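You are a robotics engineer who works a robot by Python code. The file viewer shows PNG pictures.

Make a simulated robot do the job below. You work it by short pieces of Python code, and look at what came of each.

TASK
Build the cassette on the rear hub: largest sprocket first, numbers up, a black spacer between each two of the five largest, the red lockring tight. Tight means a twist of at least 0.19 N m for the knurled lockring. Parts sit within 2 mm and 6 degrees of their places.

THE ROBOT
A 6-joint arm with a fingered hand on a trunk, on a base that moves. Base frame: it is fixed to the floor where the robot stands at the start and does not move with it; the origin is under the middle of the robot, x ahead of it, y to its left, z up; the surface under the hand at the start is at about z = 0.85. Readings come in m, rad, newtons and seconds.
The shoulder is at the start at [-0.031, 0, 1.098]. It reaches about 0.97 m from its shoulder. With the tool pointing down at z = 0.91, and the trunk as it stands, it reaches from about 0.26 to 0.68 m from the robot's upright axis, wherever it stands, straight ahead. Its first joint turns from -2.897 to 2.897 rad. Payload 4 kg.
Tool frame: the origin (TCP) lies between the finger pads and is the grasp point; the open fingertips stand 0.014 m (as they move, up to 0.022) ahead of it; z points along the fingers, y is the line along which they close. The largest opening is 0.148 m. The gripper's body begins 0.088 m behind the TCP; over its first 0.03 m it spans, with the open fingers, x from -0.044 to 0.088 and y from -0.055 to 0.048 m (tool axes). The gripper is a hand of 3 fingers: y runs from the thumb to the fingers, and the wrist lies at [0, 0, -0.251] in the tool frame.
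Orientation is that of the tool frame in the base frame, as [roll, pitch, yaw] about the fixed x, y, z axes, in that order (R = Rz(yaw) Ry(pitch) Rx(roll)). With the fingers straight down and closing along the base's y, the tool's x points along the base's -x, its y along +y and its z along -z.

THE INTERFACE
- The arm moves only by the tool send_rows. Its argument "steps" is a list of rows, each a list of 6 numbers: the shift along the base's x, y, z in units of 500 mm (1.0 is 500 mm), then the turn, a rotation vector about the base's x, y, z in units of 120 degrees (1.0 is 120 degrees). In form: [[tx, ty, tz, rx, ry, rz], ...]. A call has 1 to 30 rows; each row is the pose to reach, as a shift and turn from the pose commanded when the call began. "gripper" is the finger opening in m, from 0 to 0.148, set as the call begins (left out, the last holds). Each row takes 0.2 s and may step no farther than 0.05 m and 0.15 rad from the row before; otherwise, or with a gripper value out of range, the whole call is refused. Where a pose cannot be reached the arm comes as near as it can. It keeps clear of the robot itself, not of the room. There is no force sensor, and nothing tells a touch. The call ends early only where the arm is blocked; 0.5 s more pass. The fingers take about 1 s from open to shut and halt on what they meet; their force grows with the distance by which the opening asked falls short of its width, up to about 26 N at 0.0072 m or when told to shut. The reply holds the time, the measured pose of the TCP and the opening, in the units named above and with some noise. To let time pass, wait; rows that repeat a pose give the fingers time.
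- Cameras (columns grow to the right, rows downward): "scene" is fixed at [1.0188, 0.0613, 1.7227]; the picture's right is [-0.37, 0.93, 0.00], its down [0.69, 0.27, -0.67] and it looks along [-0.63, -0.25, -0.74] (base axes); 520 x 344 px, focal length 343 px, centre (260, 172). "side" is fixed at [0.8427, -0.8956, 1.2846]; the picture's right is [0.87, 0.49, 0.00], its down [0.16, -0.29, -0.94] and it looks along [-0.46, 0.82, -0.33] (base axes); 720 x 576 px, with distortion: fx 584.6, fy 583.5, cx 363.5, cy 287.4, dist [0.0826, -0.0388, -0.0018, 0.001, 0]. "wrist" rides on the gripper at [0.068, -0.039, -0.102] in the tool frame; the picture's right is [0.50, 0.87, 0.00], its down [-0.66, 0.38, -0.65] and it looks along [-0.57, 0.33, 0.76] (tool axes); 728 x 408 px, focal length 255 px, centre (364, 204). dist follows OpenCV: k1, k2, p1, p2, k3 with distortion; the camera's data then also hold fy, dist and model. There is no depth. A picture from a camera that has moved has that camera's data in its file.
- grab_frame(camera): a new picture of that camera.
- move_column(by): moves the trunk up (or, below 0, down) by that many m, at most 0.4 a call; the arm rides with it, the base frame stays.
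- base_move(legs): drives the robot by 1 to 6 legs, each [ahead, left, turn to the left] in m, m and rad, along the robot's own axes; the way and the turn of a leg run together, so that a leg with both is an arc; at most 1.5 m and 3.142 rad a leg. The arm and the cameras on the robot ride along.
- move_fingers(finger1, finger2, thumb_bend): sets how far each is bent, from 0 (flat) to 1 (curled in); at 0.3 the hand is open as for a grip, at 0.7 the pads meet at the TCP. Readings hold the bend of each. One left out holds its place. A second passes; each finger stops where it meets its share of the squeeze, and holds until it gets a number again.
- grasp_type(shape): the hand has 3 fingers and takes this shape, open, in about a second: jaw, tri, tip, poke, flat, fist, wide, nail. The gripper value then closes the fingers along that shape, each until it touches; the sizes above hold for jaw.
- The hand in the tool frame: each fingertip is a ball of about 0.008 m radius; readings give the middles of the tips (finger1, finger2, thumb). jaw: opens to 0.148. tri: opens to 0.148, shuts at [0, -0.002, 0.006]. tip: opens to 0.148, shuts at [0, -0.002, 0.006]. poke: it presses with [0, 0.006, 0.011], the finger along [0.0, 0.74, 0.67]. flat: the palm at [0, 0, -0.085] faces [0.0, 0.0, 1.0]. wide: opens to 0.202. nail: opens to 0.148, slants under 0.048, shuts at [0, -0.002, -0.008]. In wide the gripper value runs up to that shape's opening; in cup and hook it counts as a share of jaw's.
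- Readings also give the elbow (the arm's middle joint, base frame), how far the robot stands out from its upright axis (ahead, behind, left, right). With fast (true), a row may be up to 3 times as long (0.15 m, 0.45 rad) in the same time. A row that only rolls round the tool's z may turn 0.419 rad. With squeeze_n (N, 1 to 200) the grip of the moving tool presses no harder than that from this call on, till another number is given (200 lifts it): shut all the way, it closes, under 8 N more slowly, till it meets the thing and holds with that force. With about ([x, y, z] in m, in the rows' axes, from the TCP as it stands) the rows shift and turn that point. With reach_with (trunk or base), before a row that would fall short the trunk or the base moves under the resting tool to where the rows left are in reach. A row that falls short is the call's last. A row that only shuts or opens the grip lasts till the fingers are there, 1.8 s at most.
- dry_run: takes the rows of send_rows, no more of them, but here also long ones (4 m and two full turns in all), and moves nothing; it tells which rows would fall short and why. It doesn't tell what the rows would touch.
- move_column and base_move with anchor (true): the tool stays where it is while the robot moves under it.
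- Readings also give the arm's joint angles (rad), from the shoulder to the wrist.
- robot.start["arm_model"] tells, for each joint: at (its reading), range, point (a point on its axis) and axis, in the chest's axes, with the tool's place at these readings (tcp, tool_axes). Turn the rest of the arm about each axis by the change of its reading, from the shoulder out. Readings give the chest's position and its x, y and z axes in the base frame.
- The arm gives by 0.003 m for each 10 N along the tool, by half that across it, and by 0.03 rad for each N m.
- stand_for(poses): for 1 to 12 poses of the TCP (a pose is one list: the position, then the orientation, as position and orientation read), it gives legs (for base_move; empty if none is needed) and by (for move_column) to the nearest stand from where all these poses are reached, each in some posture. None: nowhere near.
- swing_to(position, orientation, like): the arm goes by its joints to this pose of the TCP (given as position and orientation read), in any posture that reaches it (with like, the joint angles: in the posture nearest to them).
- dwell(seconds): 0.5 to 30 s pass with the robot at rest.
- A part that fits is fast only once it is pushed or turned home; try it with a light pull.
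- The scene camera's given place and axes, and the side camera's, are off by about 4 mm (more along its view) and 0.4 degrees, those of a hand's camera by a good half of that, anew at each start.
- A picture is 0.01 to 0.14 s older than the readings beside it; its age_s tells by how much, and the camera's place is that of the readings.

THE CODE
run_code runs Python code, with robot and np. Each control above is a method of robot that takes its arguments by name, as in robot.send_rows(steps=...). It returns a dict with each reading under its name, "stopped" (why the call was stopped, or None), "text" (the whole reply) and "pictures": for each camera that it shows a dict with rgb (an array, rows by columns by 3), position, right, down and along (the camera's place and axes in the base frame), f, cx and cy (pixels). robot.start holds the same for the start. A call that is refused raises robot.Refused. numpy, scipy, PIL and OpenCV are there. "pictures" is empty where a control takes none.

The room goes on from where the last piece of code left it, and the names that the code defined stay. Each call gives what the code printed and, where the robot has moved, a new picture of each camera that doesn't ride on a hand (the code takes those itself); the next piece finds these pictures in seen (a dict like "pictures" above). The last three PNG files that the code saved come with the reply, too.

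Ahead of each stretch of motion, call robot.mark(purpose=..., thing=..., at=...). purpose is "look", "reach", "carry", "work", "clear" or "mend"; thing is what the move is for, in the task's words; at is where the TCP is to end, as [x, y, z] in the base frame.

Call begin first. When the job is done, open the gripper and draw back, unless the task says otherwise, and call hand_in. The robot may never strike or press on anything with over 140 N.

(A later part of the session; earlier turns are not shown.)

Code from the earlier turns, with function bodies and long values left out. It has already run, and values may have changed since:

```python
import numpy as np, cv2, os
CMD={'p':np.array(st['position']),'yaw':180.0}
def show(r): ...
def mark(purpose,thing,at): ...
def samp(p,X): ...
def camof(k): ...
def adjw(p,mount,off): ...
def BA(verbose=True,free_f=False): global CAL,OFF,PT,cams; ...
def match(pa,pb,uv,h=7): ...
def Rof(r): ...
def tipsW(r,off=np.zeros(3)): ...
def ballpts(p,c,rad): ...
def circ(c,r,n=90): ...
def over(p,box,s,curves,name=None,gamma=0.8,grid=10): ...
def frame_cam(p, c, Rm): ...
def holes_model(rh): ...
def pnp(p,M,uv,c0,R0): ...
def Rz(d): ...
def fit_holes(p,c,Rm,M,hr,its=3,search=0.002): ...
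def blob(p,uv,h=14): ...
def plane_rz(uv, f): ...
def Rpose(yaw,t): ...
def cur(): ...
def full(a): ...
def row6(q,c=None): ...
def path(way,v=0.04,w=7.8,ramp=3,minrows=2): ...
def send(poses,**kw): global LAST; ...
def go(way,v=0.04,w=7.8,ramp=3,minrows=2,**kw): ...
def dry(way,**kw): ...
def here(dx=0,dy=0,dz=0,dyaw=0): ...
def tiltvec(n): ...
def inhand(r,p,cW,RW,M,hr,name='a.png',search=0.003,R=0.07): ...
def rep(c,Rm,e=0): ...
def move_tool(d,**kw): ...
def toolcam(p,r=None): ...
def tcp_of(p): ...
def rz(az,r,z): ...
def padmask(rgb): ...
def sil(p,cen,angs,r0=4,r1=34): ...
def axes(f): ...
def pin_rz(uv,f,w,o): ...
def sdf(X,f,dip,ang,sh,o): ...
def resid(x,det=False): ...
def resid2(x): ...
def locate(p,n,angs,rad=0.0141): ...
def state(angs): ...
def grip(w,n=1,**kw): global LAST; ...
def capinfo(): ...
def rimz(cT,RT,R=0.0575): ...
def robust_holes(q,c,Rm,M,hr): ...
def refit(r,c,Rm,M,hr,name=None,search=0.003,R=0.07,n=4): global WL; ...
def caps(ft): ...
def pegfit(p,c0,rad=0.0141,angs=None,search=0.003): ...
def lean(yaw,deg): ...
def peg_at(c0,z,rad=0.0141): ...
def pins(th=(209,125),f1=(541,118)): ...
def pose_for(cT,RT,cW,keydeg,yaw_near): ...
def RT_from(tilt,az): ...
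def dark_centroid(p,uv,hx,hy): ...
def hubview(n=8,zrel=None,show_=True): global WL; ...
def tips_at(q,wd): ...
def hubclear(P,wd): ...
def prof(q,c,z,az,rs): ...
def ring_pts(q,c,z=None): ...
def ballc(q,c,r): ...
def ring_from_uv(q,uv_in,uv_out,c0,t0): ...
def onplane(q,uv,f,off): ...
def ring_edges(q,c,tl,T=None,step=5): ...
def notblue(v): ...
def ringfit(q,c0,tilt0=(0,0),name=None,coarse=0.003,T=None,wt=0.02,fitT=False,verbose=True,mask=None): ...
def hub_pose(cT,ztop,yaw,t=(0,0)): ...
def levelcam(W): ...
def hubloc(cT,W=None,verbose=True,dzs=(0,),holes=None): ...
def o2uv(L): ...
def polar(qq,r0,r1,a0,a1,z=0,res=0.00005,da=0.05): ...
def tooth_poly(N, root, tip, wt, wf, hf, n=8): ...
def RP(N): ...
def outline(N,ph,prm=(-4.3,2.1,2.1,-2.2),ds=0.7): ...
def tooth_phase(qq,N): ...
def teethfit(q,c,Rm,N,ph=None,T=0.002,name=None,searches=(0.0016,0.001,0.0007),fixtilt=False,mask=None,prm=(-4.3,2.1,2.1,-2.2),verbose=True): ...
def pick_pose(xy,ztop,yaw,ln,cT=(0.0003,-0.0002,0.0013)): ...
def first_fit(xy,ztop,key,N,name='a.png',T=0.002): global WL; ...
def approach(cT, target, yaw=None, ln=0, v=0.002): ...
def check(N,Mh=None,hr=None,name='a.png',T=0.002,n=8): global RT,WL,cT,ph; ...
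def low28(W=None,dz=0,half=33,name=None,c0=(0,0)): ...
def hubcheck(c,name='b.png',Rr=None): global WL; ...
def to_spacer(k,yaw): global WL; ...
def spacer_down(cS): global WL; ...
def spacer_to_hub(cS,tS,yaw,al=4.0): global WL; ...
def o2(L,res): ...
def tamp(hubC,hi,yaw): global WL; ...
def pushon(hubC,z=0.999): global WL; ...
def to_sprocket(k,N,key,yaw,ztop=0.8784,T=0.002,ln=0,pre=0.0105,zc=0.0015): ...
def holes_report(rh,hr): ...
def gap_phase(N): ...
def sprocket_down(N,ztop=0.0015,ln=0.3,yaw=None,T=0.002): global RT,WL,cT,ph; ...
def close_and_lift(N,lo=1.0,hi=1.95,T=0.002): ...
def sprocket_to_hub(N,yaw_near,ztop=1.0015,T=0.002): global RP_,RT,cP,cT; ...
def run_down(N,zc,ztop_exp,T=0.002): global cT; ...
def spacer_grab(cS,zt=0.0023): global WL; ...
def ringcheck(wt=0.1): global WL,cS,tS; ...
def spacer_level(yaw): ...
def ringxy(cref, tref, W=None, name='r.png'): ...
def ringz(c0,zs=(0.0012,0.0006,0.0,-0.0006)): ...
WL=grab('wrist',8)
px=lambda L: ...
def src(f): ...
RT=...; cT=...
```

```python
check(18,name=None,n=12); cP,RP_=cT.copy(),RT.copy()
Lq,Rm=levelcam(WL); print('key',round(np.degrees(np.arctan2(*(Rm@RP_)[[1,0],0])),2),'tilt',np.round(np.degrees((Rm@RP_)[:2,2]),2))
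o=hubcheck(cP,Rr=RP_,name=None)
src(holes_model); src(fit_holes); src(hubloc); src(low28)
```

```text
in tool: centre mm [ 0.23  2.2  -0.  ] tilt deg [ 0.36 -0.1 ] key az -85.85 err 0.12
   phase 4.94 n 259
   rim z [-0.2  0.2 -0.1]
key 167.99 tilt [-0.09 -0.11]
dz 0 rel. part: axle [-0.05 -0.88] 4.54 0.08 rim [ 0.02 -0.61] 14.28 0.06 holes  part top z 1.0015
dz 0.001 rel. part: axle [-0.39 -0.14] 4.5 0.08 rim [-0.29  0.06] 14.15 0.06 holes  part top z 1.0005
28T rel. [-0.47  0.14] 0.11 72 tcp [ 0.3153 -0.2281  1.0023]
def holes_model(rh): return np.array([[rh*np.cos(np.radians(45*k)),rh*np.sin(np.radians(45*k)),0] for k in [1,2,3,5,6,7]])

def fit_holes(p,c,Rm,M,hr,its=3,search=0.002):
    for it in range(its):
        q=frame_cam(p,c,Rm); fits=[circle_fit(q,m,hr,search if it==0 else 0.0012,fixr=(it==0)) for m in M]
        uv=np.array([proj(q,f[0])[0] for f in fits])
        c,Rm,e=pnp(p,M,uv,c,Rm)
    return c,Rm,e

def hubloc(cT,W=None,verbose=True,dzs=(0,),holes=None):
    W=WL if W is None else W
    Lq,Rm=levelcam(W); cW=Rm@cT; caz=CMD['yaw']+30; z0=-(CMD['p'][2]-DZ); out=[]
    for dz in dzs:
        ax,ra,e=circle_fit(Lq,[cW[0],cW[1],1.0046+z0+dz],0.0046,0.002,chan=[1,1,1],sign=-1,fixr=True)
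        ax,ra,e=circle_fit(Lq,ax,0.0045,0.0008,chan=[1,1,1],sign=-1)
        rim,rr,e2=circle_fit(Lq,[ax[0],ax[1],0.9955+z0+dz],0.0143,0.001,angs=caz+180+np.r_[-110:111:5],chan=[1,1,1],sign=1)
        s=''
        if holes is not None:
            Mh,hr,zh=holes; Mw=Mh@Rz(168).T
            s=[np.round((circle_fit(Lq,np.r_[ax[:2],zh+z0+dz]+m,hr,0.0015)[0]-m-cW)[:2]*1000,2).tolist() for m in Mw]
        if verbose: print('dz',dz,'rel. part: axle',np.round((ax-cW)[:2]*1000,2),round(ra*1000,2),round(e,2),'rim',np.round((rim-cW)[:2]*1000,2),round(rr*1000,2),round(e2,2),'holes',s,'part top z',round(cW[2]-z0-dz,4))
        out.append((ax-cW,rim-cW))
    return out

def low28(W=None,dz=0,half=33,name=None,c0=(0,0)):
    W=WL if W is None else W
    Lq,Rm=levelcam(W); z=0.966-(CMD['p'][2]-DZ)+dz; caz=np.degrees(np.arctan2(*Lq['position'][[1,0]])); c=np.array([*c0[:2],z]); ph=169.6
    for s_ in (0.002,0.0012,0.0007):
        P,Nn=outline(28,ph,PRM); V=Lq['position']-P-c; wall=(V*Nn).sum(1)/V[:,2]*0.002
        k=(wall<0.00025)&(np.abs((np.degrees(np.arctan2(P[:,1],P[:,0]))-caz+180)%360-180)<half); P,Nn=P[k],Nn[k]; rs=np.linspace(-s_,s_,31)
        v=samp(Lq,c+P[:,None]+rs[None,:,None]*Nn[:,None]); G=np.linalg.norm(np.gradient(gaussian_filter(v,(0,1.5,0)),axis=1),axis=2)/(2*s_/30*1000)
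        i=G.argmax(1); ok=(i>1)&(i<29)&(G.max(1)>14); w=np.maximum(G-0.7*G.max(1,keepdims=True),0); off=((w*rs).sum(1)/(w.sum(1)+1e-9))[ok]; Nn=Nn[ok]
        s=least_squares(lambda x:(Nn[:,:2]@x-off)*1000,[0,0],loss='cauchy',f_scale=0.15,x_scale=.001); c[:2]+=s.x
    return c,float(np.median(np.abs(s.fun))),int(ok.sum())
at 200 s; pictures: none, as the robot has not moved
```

```python
go([here(-0.0006,0.00012,-0.0015)],v=0.0006,ramp=1); o=hubcheck(cP,Rr=RP_)
```

```text
cmd [0.3134, -0.2274, 1.0014, 82.452, -0.4814, -0.3524]
{'t': 200.3, 'position': [0.3151, -0.2282, 1.0014], 'orientation': [3.136, 0.006, 1.434], 'width': 0.07, 'bend': [0.51, 0.51, 0.52], 'fingertips': [[0.0383, 0.0222, 0.0057], [-0.0383, 0.0219, 0.0046], [0.0002, -0.0414, 0.0053]], 'stopped': None} q [ 0.62  0.23  0.    2.14  0.09  0.68 -0.55] base [-0.0027, 0.0023, -0.004] chest [-0.0439, 0.0009, 1.1547]
dz 0 rel. part: axle [-0.21 -0.61] 4.56 0.11 rim [-0.24 -0.3 ] 14.28 0.09 holes  part top z 1.0
dz 0.001 rel. part: axle [-0.55  0.14] 4.52 0.11 rim [-0.56  0.38] 14.14 0.08 holes  part top z 0.999
28T rel. [-0.5 -0. ] 0.13 72 tcp [ 0.3144 -0.2283  1.0002]
at 200 s; pictures: scene, side, b.png
```

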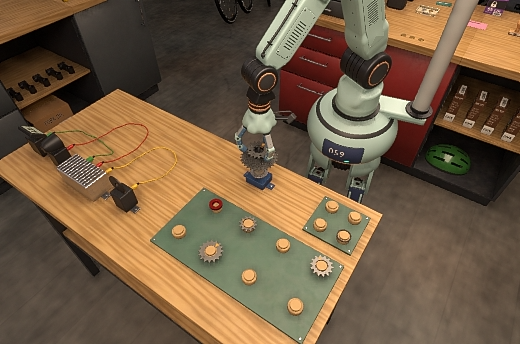

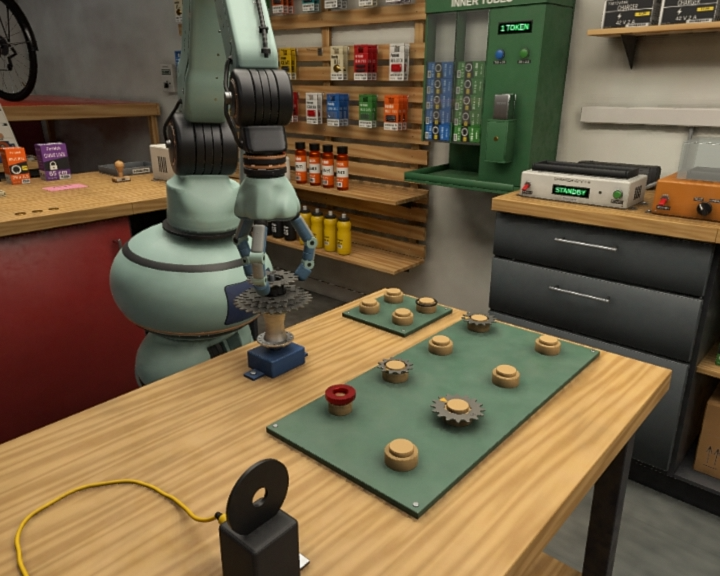

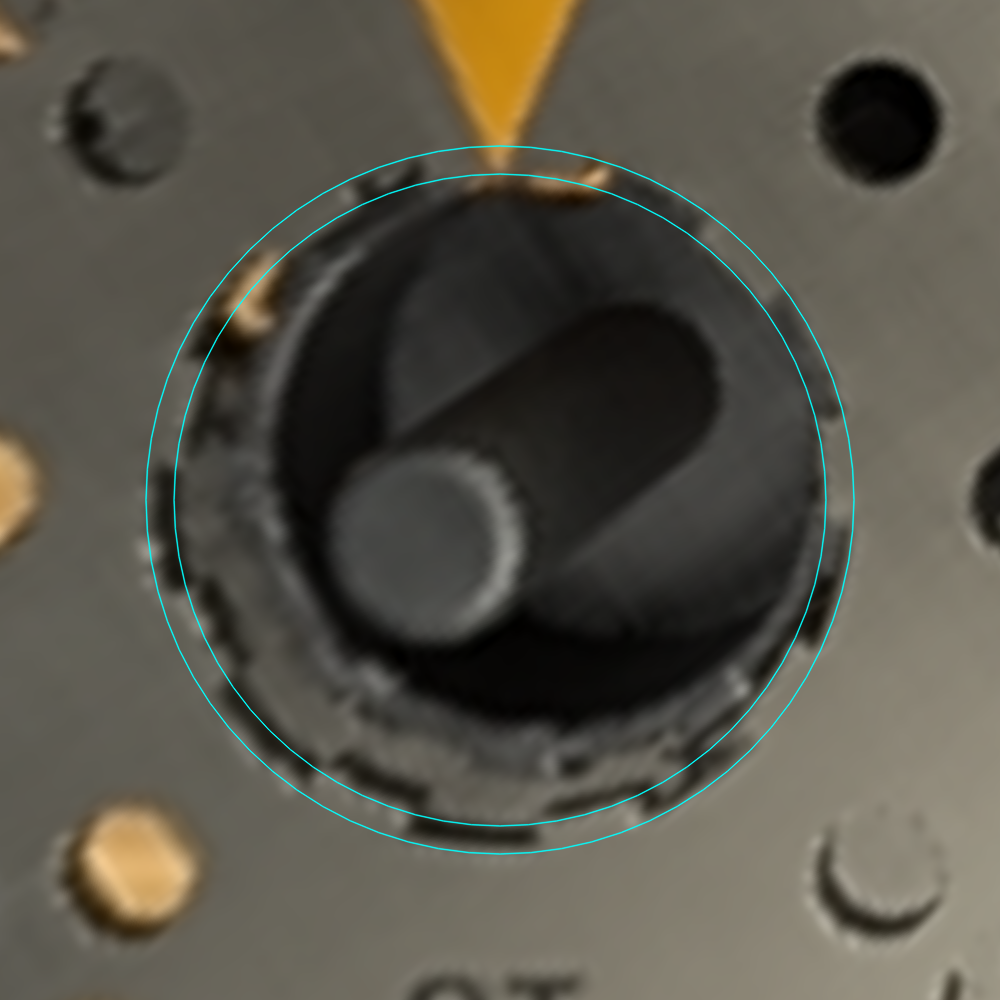

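```python
go([here(-0.00055,0.0,-0.0007)],v=0.0004,ramp=1); o=hubcheck(cP,Rr=RP_)
```

```text
cmd [0.3128, -0.2274, 1.0007, 82.452, -0.4814, -0.3524]
{'t': 201.0, 'position': [0.314, -0.2266, 0.9991], 'orientation': [3.138, 0.005, 1.434], 'width': 0.07, 'bend': [0.51, 0.51, 0.52], 'fingertips': [[0.0383, 0.0222, 0.0057], [-0.0383, 0.0219, 0.0046], [0.0002, -0.0414, 0.0053]], 'stopped': None} q [ 0.62  0.23  0.    2.15  0.09  0.68 -0.55] base [-0.0027, 0.0023, -0.004] chest [-0.044, 0.0009, 1.1547]
dz 0 rel. part: axle [ 1.52 -1.6 ] 4.57 0.11 rim [ 1.44 -1.25] 14.33 0.12 holes  part top z 0.9993
dz 0.001 rel. part: axle [ 1.16 -0.83] 4.52 0.1 rim [ 1.11 -0.55] 14.2 0.12 holes  part top z 0.9983
28T rel. [ 0.96 -0.52] 0.12 71 tcp [ 0.3147 -0.2272  1.0011]
at 201 s; pictures: scene, side, b.png
```

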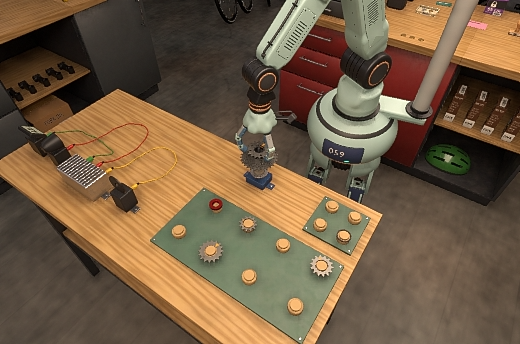

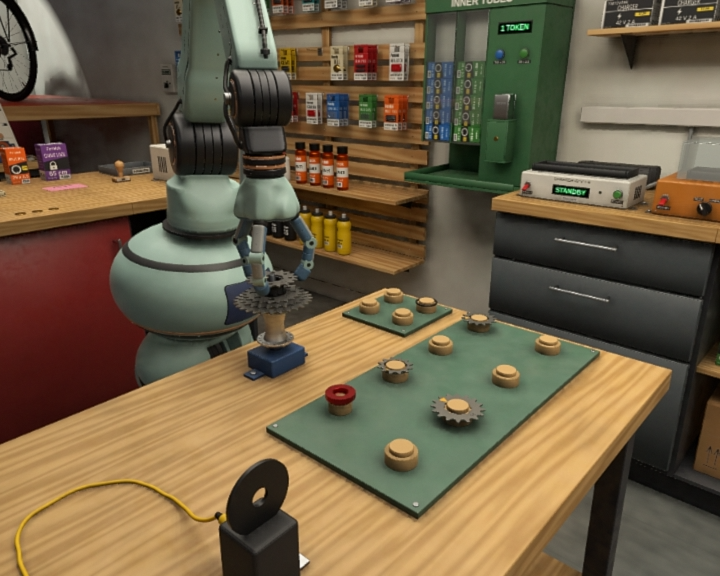

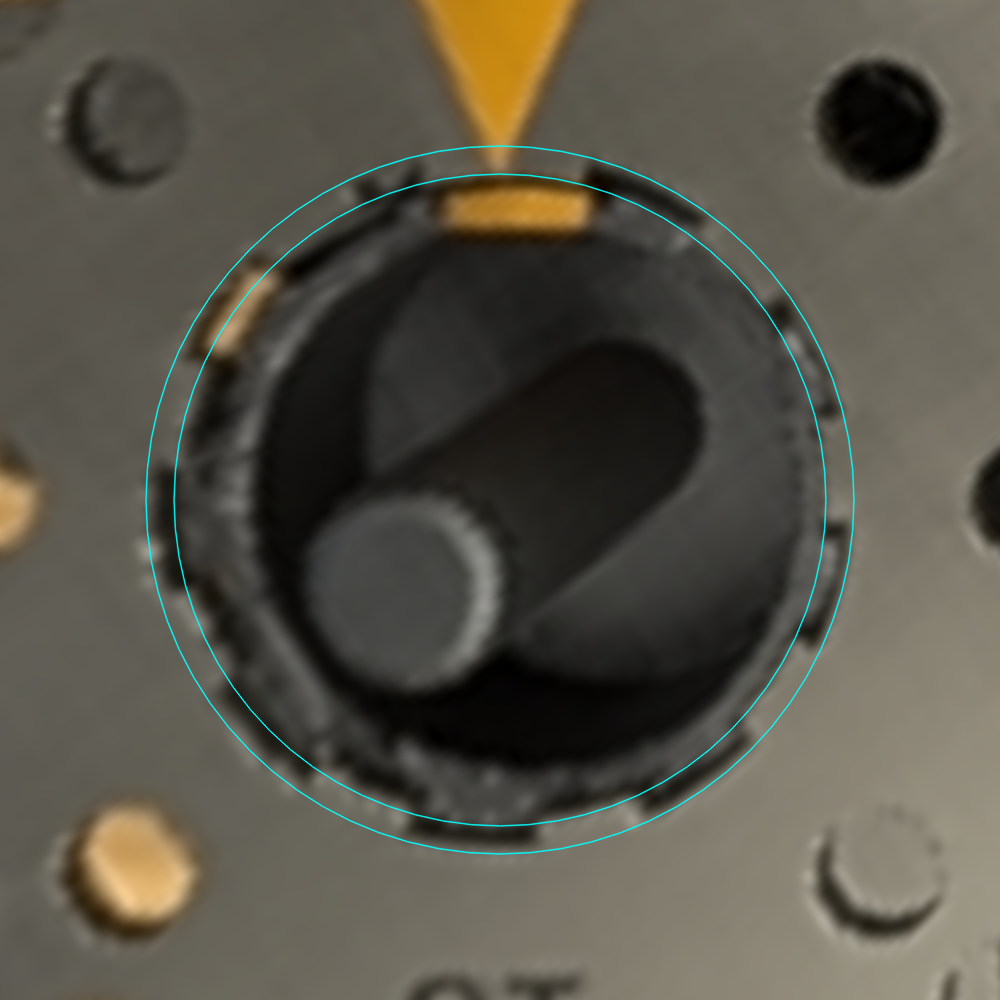

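```python
go([here(0.0007,-0.0004,0.0)],v=0.0003,ramp=1); o=hubcheck(cP,Rr=RP_)
```

```text
cmd [0.3135, -0.2278, 1.0007, 82.452, -0.4814, -0.3524]
{'t': 201.7, 'position': [0.3151, -0.2279, 1.0007], 'orientation': [3.138, 0.005, 1.435], 'width': 0.07, 'bend': [0.51, 0.51, 0.52], 'fingertips': [[0.0383, 0.0222, 0.0057], [-0.0383, 0.0219, 0.0046], [0.0002, -0.0414, 0.0053]], 'stopped': None} q [ 0.62  0.24  0.    2.14  0.09  0.68 -0.55] base [-0.0027, 0.0023, -0.004] chest [-0.0439, 0.0009, 1.1547]
dz 0 rel. part: axle [-0.04 -0.91] 4.53 0.1 rim [-0.11 -0.52] 14.39 0.11 holes  part top z 0.9993
dz 0.001 rel. part: axle [-0.38 -0.15] 4.49 0.1 rim [-0.43  0.17] 14.25 0.11 holes  part top z 0.9983
28T rel. [-0.52  0.09] 0.1 72 tcp [ 0.3149 -0.2272  0.9984]
at 202 s; pictures: scene, side, b.png
```

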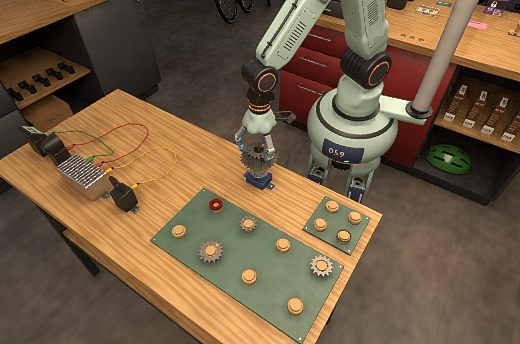

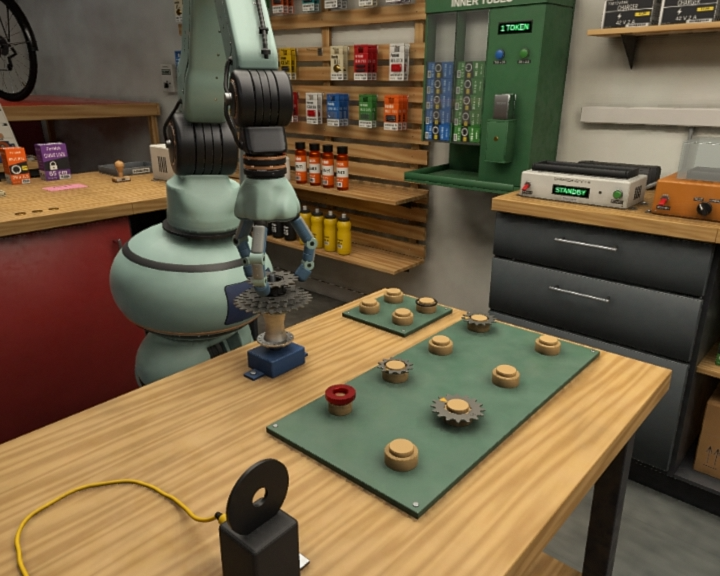

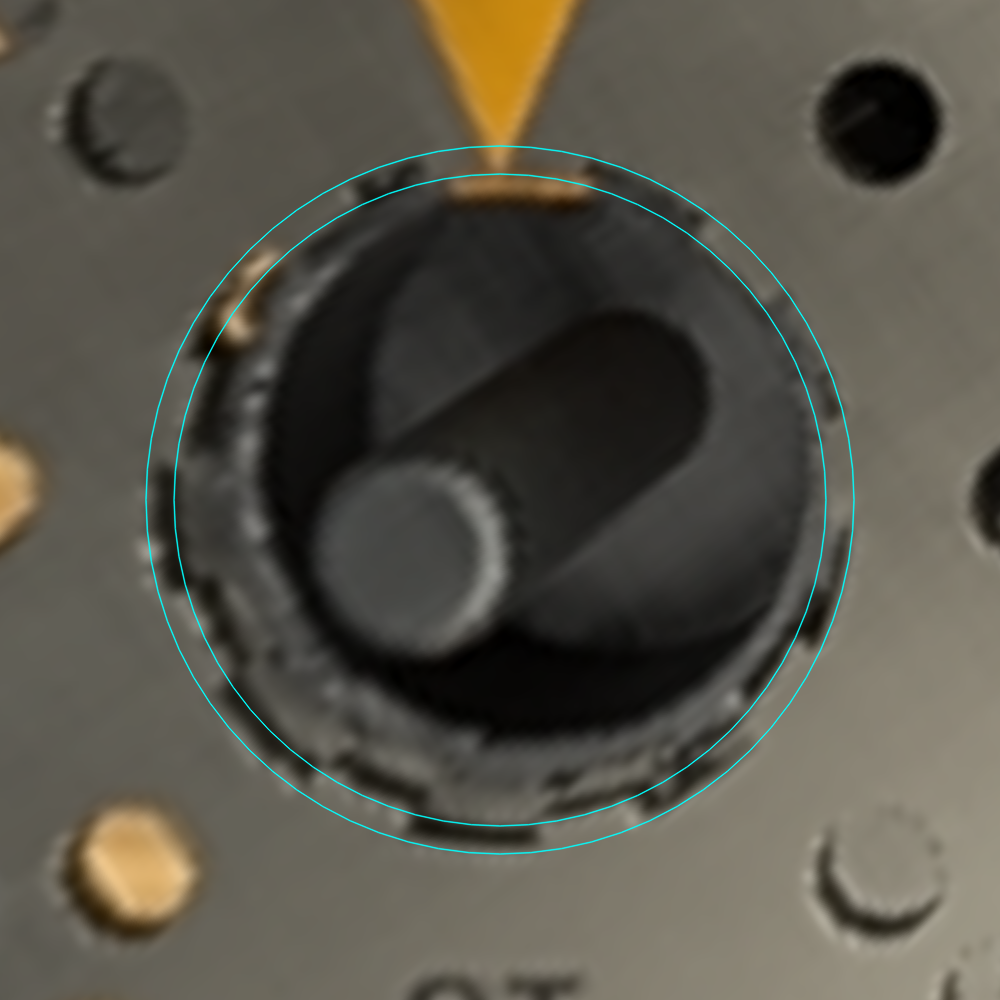

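```python
go([here(-0.0003,0.00008,-0.0010)],v=0.0004,ramp=1); o=hubcheck(cP,Rr=RP_); cT,RT=cP.copy(),RP_.copy(); check(18,name=None)
```

```text
cmd [0.3132, -0.2277, 0.9997, 82.452, -0.4814, -0.3524]
{'t': 202.4, 'position': [0.3149, -0.2278, 1.0006], 'orientation': [3.137, 0.005, 1.433], 'width': 0.07, 'bend': [0.51, 0.51, 0.52], 'fingertips': [[0.0383, 0.0222, 0.0057], [-0.0383, 0.0219, 0.0046], [0.0002, -0.0414, 0.0053]], 'stopped': None} q [ 0.62  0.24  0.    2.14  0.09  0.68 -0.55] base [-0.0027, 0.0023, -0.004] chest [-0.0439, 0.0009, 1.1547]
dz 0 rel. part: axle [-0.36 -0.22] 4.51 0.11 rim [-0.29  0.01] 14.27 0.11 holes  part top z 0.9983
dz 0.001 rel. part: axle [-0.7   0.54] 4.46 0.11 rim [-0.61  0.7 ] 14.14 0.11 holes  part top z 0.9973
28T rel. [-0.51  0.07] 0.13 72 tcp [ 0.3147 -0.227   0.9984]
in tool: centre mm [0.17 2.24 0.03] tilt deg [ 0.45 -0.12] key az -85.79 err 0.12
   phase 4.95 n 256
   rim z [-0.2  0.3 -0. ]
at 202 s; pictures: scene, side, b.png
```

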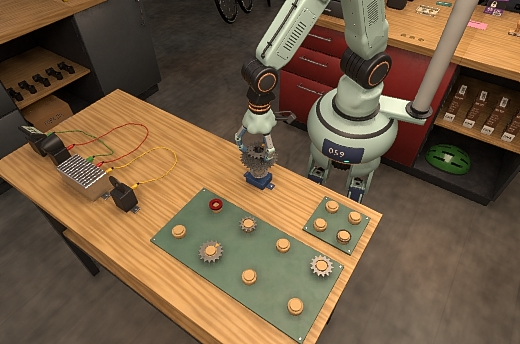

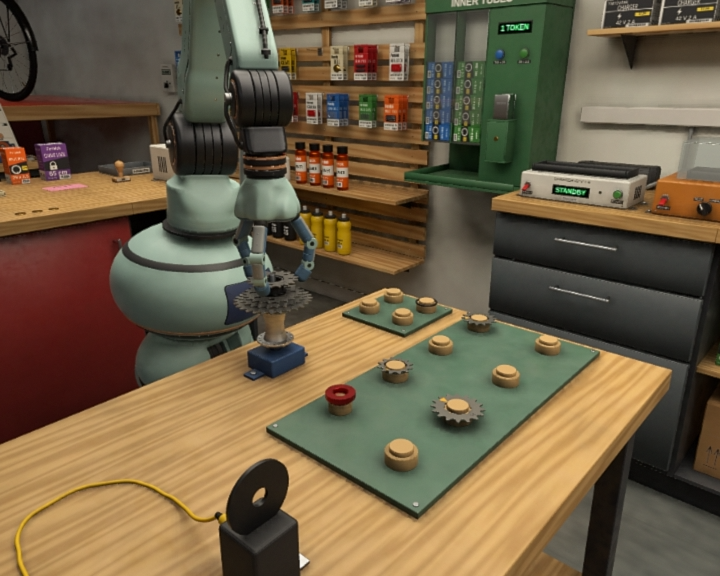

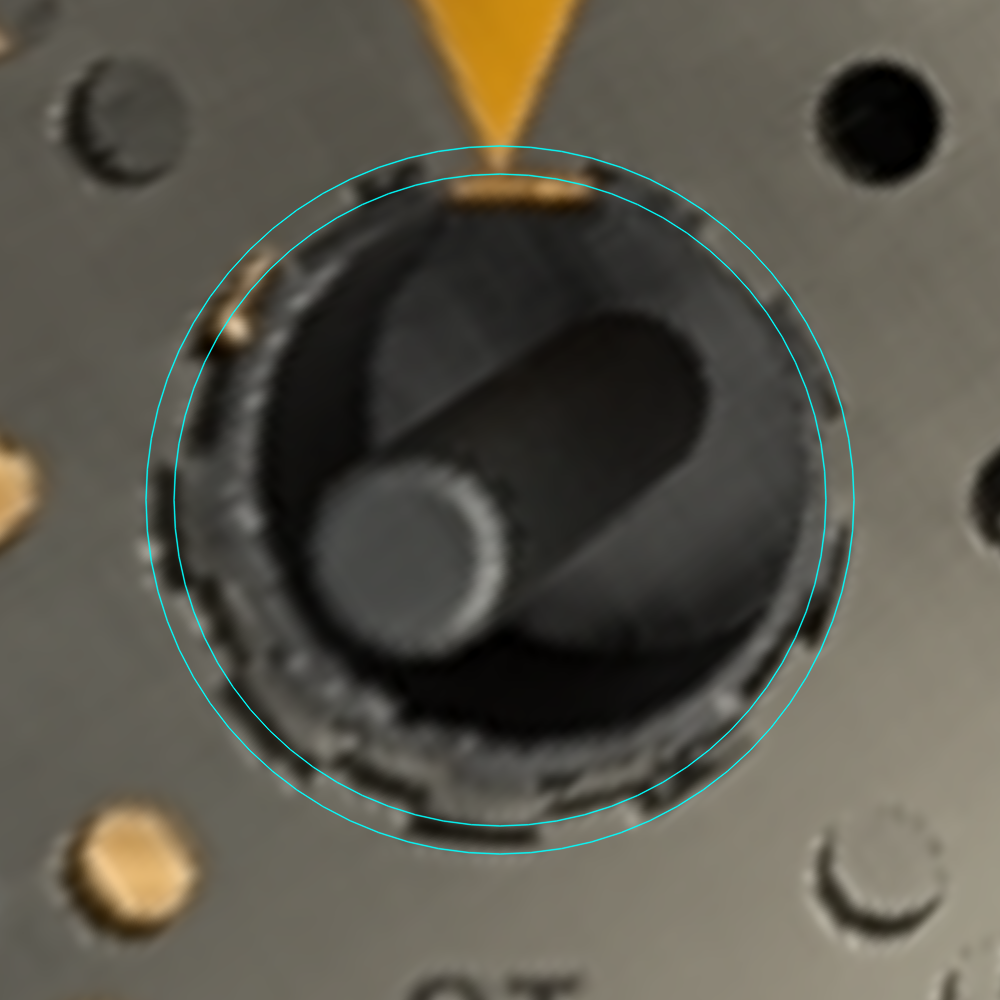

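```python
go([here(-0.0004,0.00005,-0.0004)],v=0.0003,ramp=1); o=hubcheck(cP,Rr=RP_); cT,RT=cP.copy(),RP_.copy(); check(18,name=None)
```

```text
cmd [0.3128, -0.2276, 0.9993, 82.452, -0.4814, -0.3524]
{'t': 202.9, 'position': [0.3166, -0.2287, 0.9996], 'orientation': [3.139, 0.005, 1.433], 'width': 0.07, 'bend': [0.51, 0.51, 0.52], 'fingertips': [[0.0383, 0.0222, 0.0057], [-0.0383, 0.0219, 0.0046], [0.0002, -0.0414, 0.0053]], 'stopped': None} q [ 0.62  0.24  0.    2.14  0.09  0.67 -0.55] base [-0.0027, 0.0023, -0.004] chest [-0.044, 0.0009, 1.1547]
dz 0 rel. part: axle [ 0.14 -0.85] 4.52 0.11 rim [ 0.08 -0.54] 14.35 0.1 holes  part top z 0.9979
dz 0.001 rel. part: axle [-0.22 -0.08] 4.47 0.11 rim [-0.24  0.16] 14.21 0.1 holes  part top z 0.9969
28T rel. [-0.42  0.07] 0.11 73 tcp [ 0.3145 -0.2267  0.9986]
in tool: centre mm [ 0.19  2.2  -0.2 ] tilt deg [ 0.6  -0.28] key az -85.79 err 0.13
   phase 4.96 n 252
   rim z [-0.4  0.2 -0.4]
at 203 s; pictures: scene, side, b.png
```

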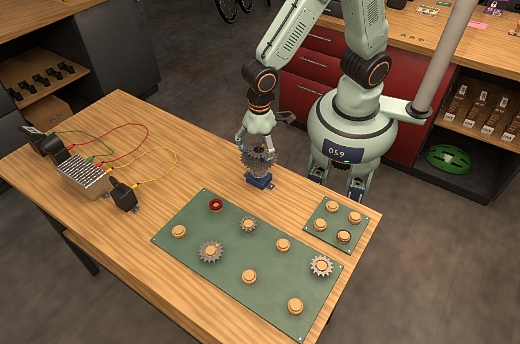

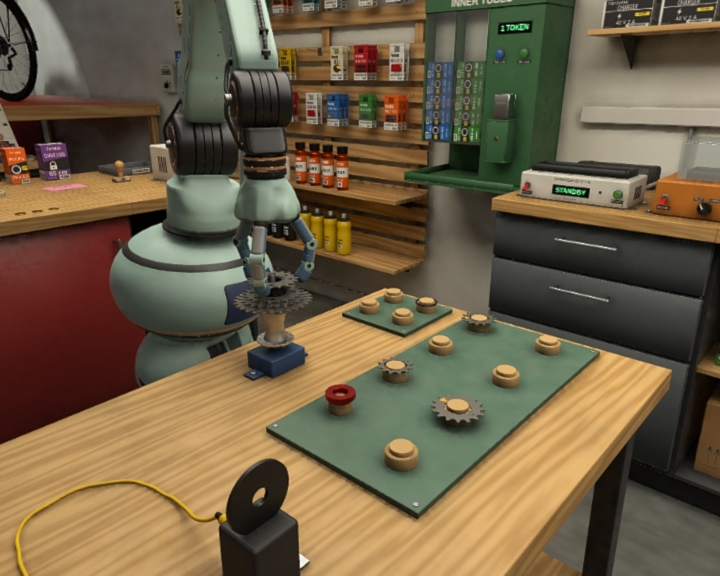

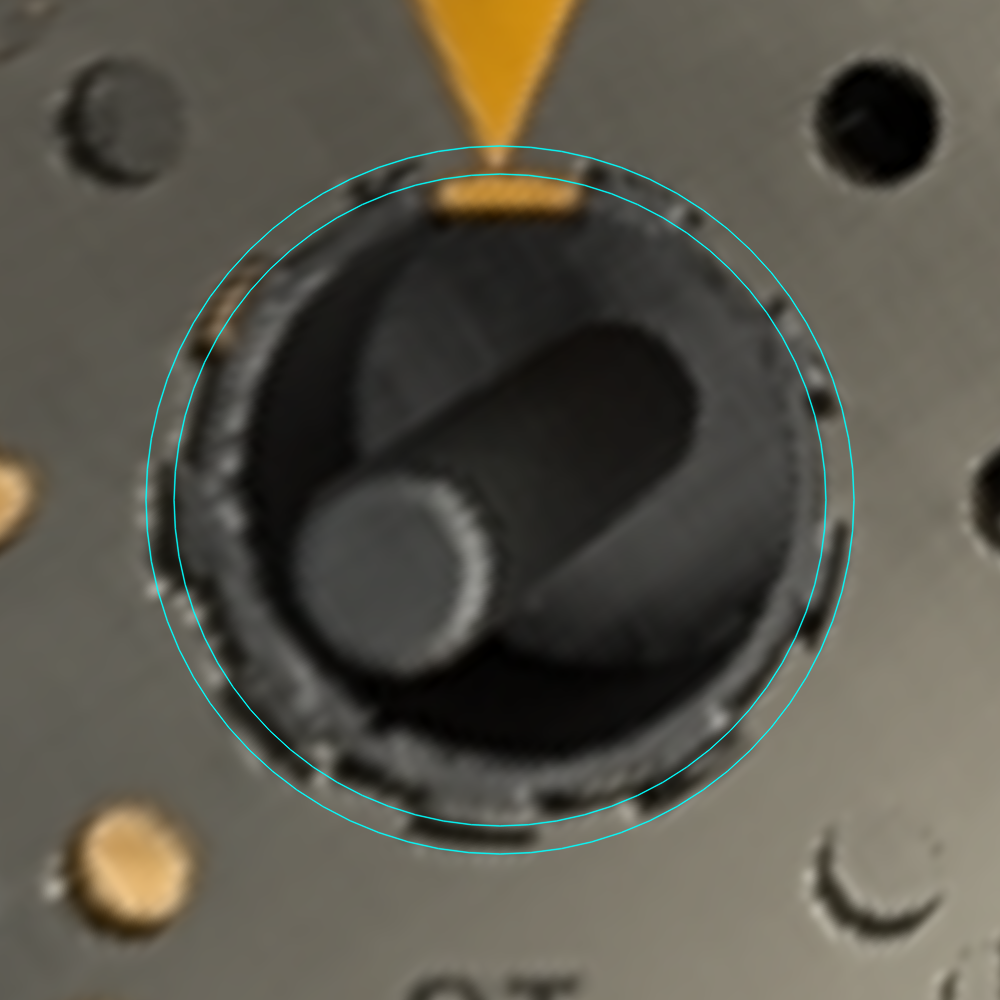

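```python
go([here(-0.0005,0.00008,0.0)],v=0.0003,ramp=1); o=hubcheck(cP,Rr=RP_); cT,RT=cP.copy(),RP_.copy(); check(18,name=None)
```

```text
cmd [0.3123, -0.2275, 0.9993, 82.452, -0.4814, -0.3524]
{'t': 203.4, 'position': [0.3161, -0.2275, 0.9992], 'orientation': [3.137, 0.005, 1.433], 'width': 0.0696, 'bend': [0.51, 0.51, 0.52], 'fingertips': [[0.0383, 0.0224, 0.0056], [-0.0383, 0.0219, 0.0046], [0.0002, -0.0414, 0.0053]], 'stopped': None} q [ 0.62  0.24  0.    2.15  0.09  0.67 -0.55] base [-0.0027, 0.0023, -0.004] chest [-0.0438, 0.001, 1.1547]
dz 0 rel. part: axle [ 0.83 -0.65] 4.54 0.1 rim [ 0.78 -0.34] 14.37 0.09 holes  part top z 0.9979
dz 0.001 rel. part: axle [0.47 0.12] 4.49 0.1 rim [0.45 0.36] 14.23 0.09 holes  part top z 0.9969
28T rel. [0.47 0.26] 0.07 73 tcp [ 0.3142 -0.228   0.9978]
in tool: centre mm [ 0.4   2.33 -0.18] tilt deg [ 0.57 -0.4 ] key az -85.79 err 0.13
   phase 4.88 n 250
   rim z [-0.4  0.3 -0.4]
at 203 s; pictures: scene, side, b.png
```

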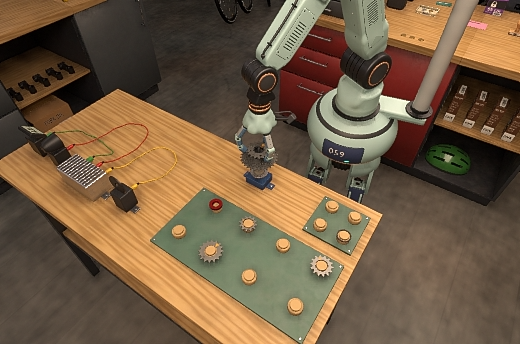

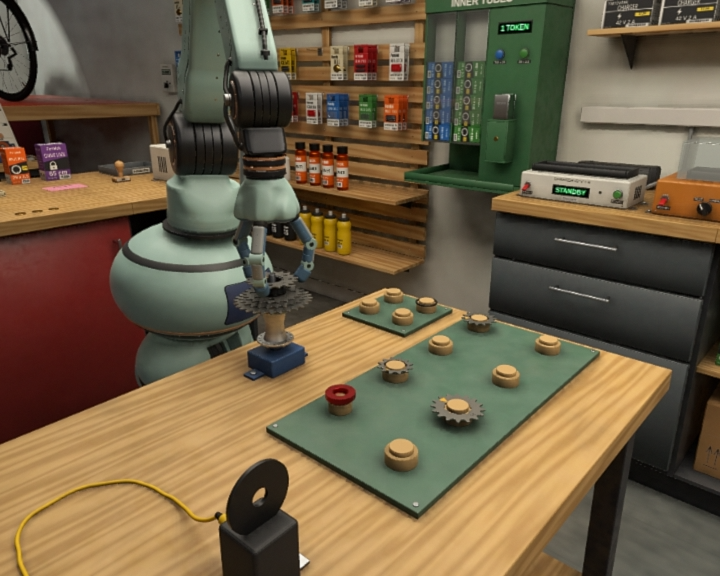

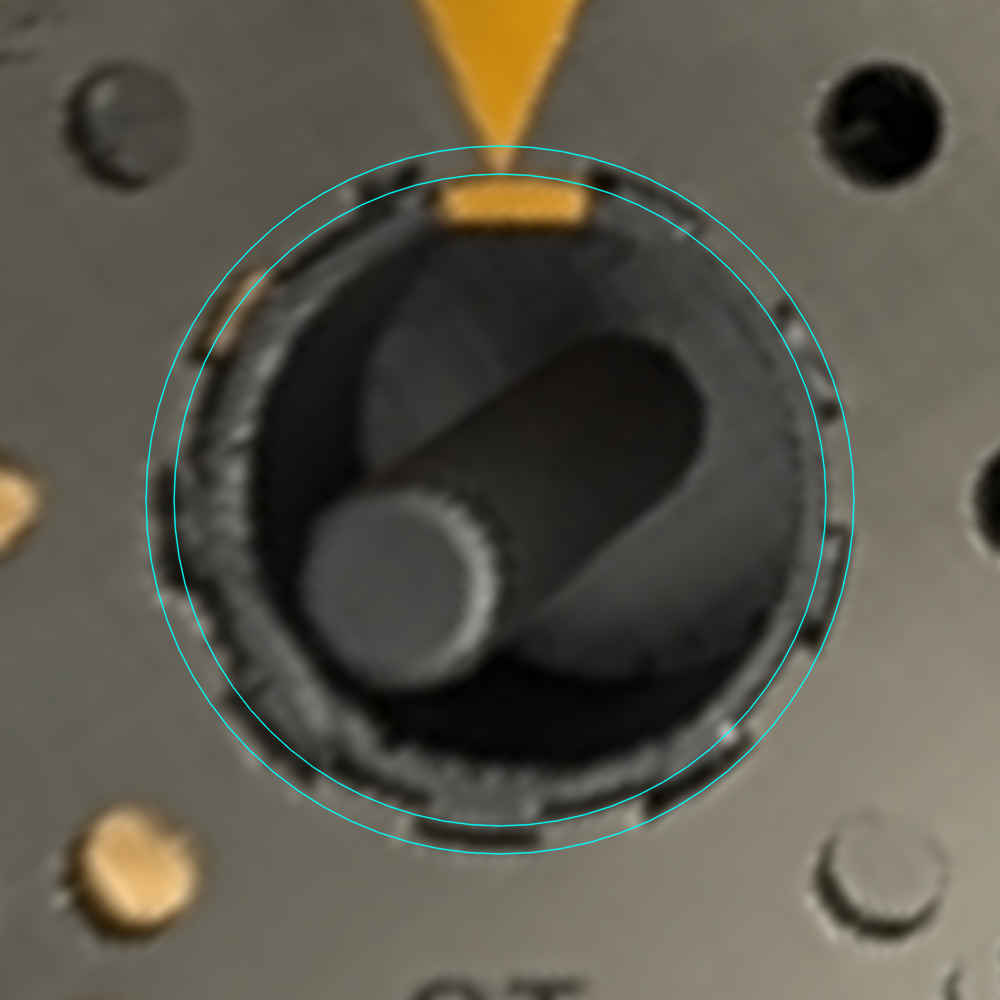

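```python
go([here(0.0003,0.0001,-0.0015)],v=0.0006,ramp=1); o=hubcheck(cP,Rr=RP_); cT,RT=cP.copy(),RP_.copy(); check(18,name=None)
```

```text
cmd [0.3126, -0.2274, 0.9978, 82.452, -0.4814, -0.3524]
{'t': 204.1, 'position': [0.3142, -0.2282, 0.9982], 'orientation': [3.137, 0.005, 1.433], 'width': 0.0696, 'bend': [0.51, 0.51, 0.52], 'fingertips': [[0.0383, 0.0224, 0.0056], [-0.0383, 0.0219, 0.0046], [0.0002, -0.0414, 0.0053]], 'stopped': None} q [ 0.62  0.24  0.    2.15  0.09  0.67 -0.55] base [-0.0027, 0.0023, -0.004] chest [-0.0439, 0.0009, 1.1547]
dz 0 rel. part: axle [ 0.67 -0.57] 4.54 0.12 rim [ 0.7  -0.18] 14.34 0.09 holes  part top z 0.9964
dz 0.001 rel. part: axle [0.3  0.21] 4.49 0.12 rim [0.37 0.53] 14.2 0.08 holes  part top z 0.9954
28T rel. [0.39 0.21] 0.13 73 tcp [ 0.3146 -0.2276  0.9958]
in tool: centre mm [ 0.34  2.3  -0.16] tilt deg [ 0.58 -0.33] key az -85.79 err 0.14
   phase 4.9 n 253
   rim z [-0.4  0.3 -0.4]
at 204 s; pictures: scene, side, b.png
```

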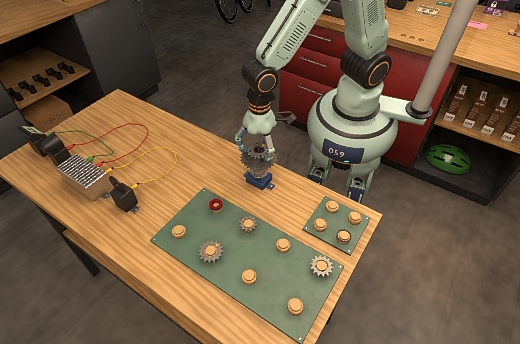

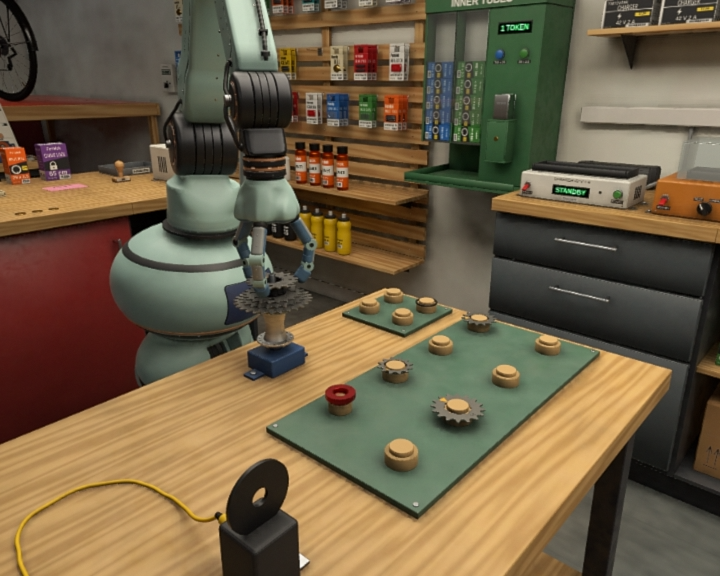

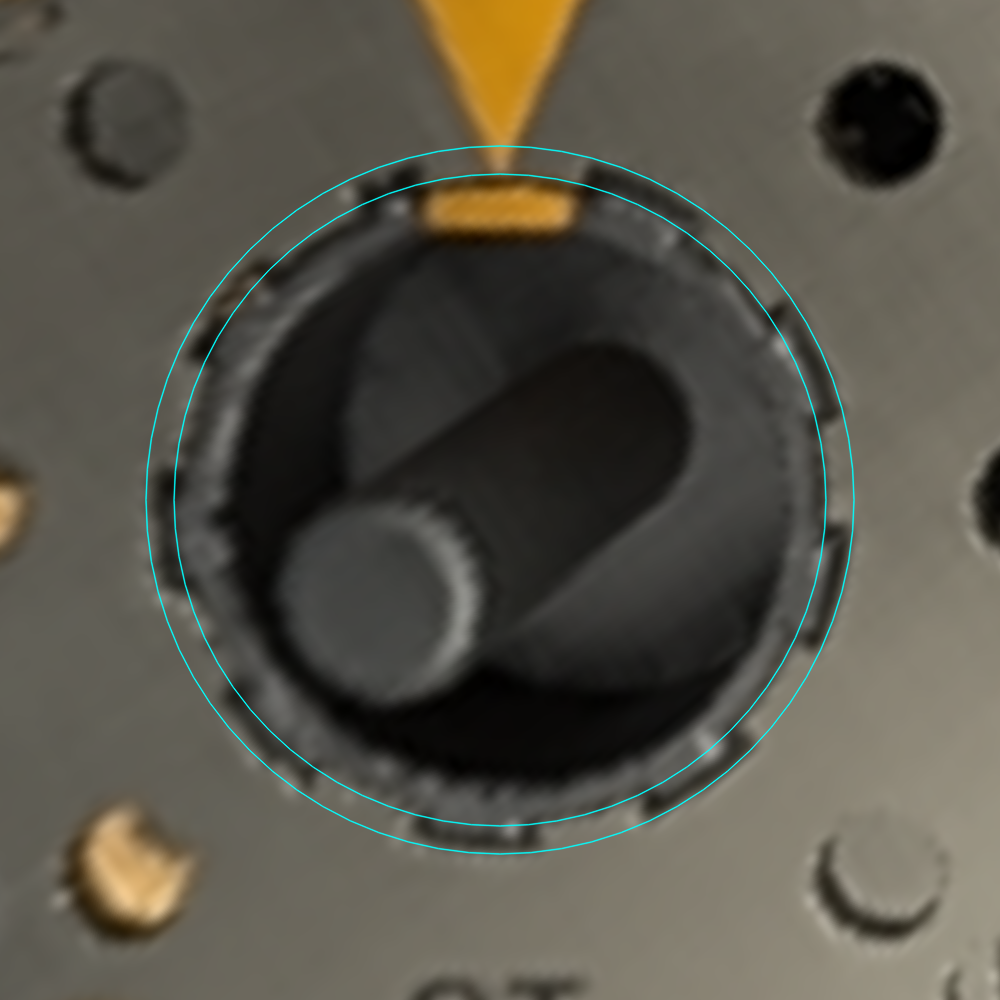

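```python
cP,RP_=cT.copy(),RT.copy(); run_down(18,0.991,0.981)
```

```text
cmd [0.3126, -0.2274, 0.991, 82.452, -0.4814, -0.3524]
{'t': 205.5, 'position': [0.3132, -0.2278, 0.9913], 'orientation': [3.137, 0.005, 1.436], 'width': 0.0696, 'bend': [0.51, 0.5, 0.52], 'fingertips': [[0.0367, 0.0231, 0.0055], [-0.0384, 0.0216, 0.0058], [0.0002, -0.0414, 0.0053]], 'stopped': None} q [ 0.62  0.25  0.    2.15  0.09  0.65 -0.55] base [-0.0027, 0.0023, -0.004] chest [-0.0439, 0.001, 1.1547]
in tool: centre mm [ 0.19  2.33 -0.3 ] tilt deg [ 0.67 -0.39] key az -85.69 err 0.15
   phase 4.49 n 242
   rim z [-0.6  0.2 -0.6]
{'t': 206.5, 'position': [0.3132, -0.2282, 0.9915], 'orientation': [3.135, 0.005, 1.433], 'width': 0.0845, 'bend': [0.47, 0.47, 0.47], 'fingertips': [[0.0443, 0.0256, 0.0066], [-0.044, 0.0242, 0.006], [0.0003, -0.0497, 0.0058]], 'stopped': None} q [ 0.62  0.25  0.    2.15  0.09  0.65 -0.55] base [-0.0027, 0.0023, -0.004] chest [-0.044, 0.0009, 1.1547]
in tool: centre mm [0.45 2.43 7.83] tilt deg [0.23 0.01] key az -85.17 err 0.14
   phase 5.57 n 277
   rim z [7.7 8.  7.8]
top z 0.9818 tilt [-0.29  0.01] key 167.97
at 207 s; pictures: scene, side, a.png, d.png
```

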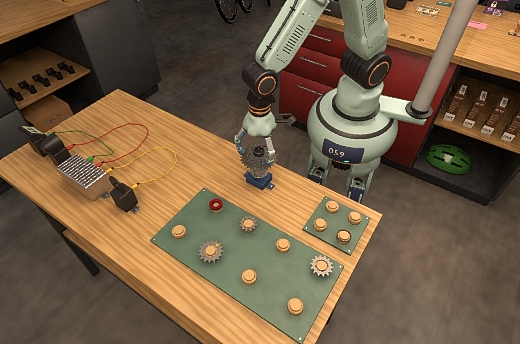

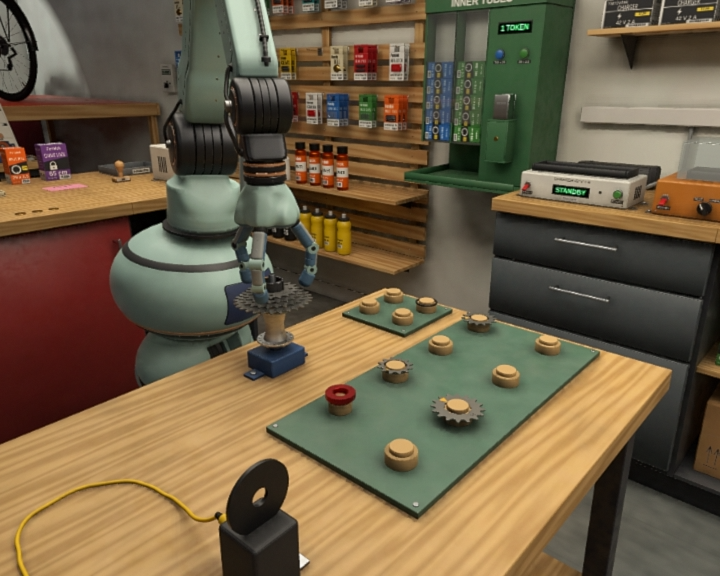

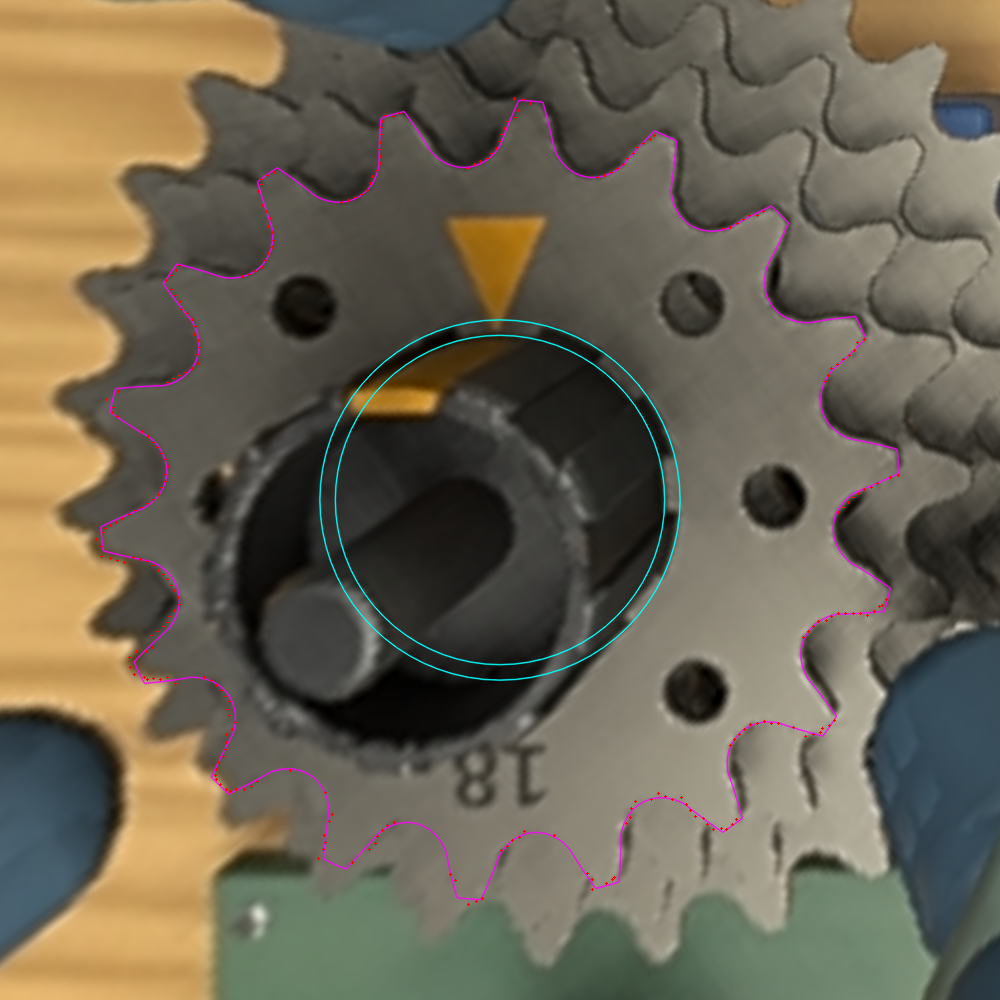

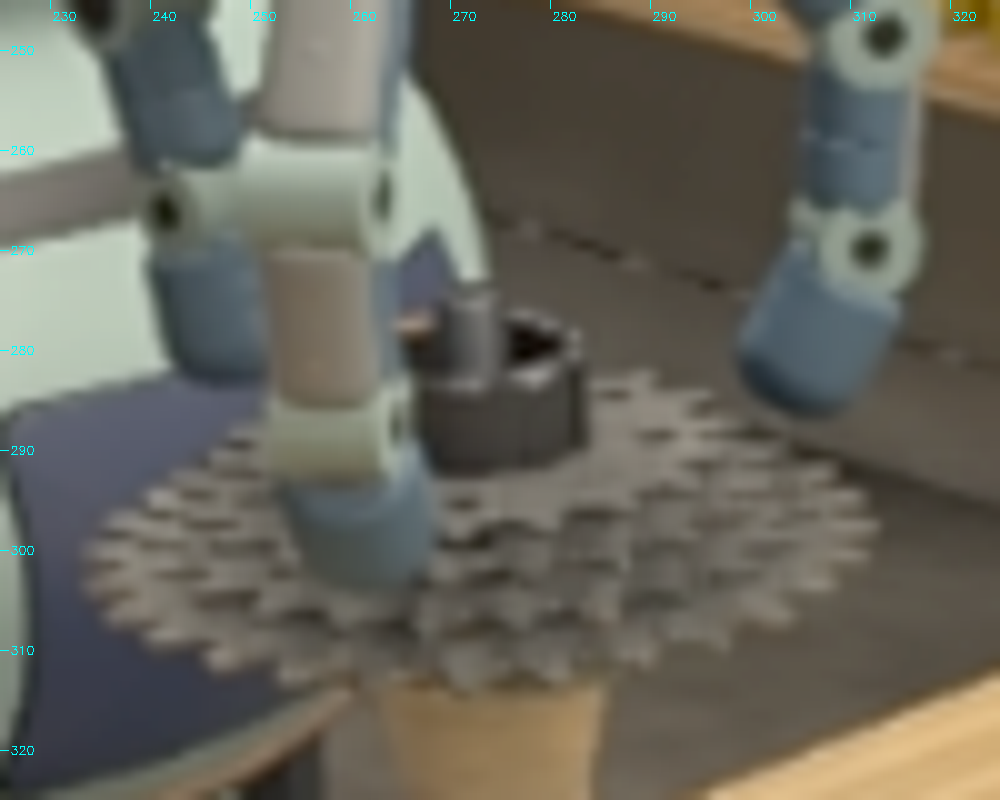

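```python
go([(0.3158,-0.2225,1.04,CMD['yaw'],0,0)],v=0.035,ramp=2)
cS,tS=to_spacer('sC',82)
```

```text
cmd [0.3158, -0.2225, 1.04, 82.452, 0.0, 0.0]
{'t': 207.6, 'position': [0.3186, -0.2228, 1.0405], 'orientation': [3.14, -0.002, 1.443], 'width': 0.0845, 'bend': [0.47, 0.47, 0.47], 'fingertips': [[0.0443, 0.0256, 0.0066], [-0.044, 0.0242, 0.006], [0.0003, -0.0497, 0.0058]], 'stopped': None} q [ 0.61  0.16  0.    2.1   0.08  0.8  -0.54] base [-0.0027, 0.0023, -0.004] chest [-0.0439, 0.0008, 1.1547]
13 rows every row is in reach
26.4
cmd [0.4374, 0.0817, 0.8866, 82.0, 0.0, 0.0]
{'t': 210.6, 'position': [0.44, 0.0805, 0.8879], 'orientation': [-3.141, 0.001, 1.431], 'width': 0.0542, 'bend': [0.56, 0.55, 0.55], 'fingertips': [[0.03, 0.0179, 0.0053], [-0.0302, 0.0185, 0.0064], [-0.0006, -0.0351, 0.0058]], 'stopped': None} q [-0.18  0.57  0.    1.97 -0.04  0.5   0.35] base [-0.0027, 0.0023, -0.004] chest [-0.044, 0.0009, 1.1547]
ring [1.59 1.16 8.62] tilt [-0.1   0.26] T 2.5 bias 0.01 n 144 err 0.078
peg (array([0.00162832, 0.00128569, 0.00561965]), np.float64(0.014003740606445552), 0.07573966468905208)
at 211 s; pictures: scene, side, r.png
```

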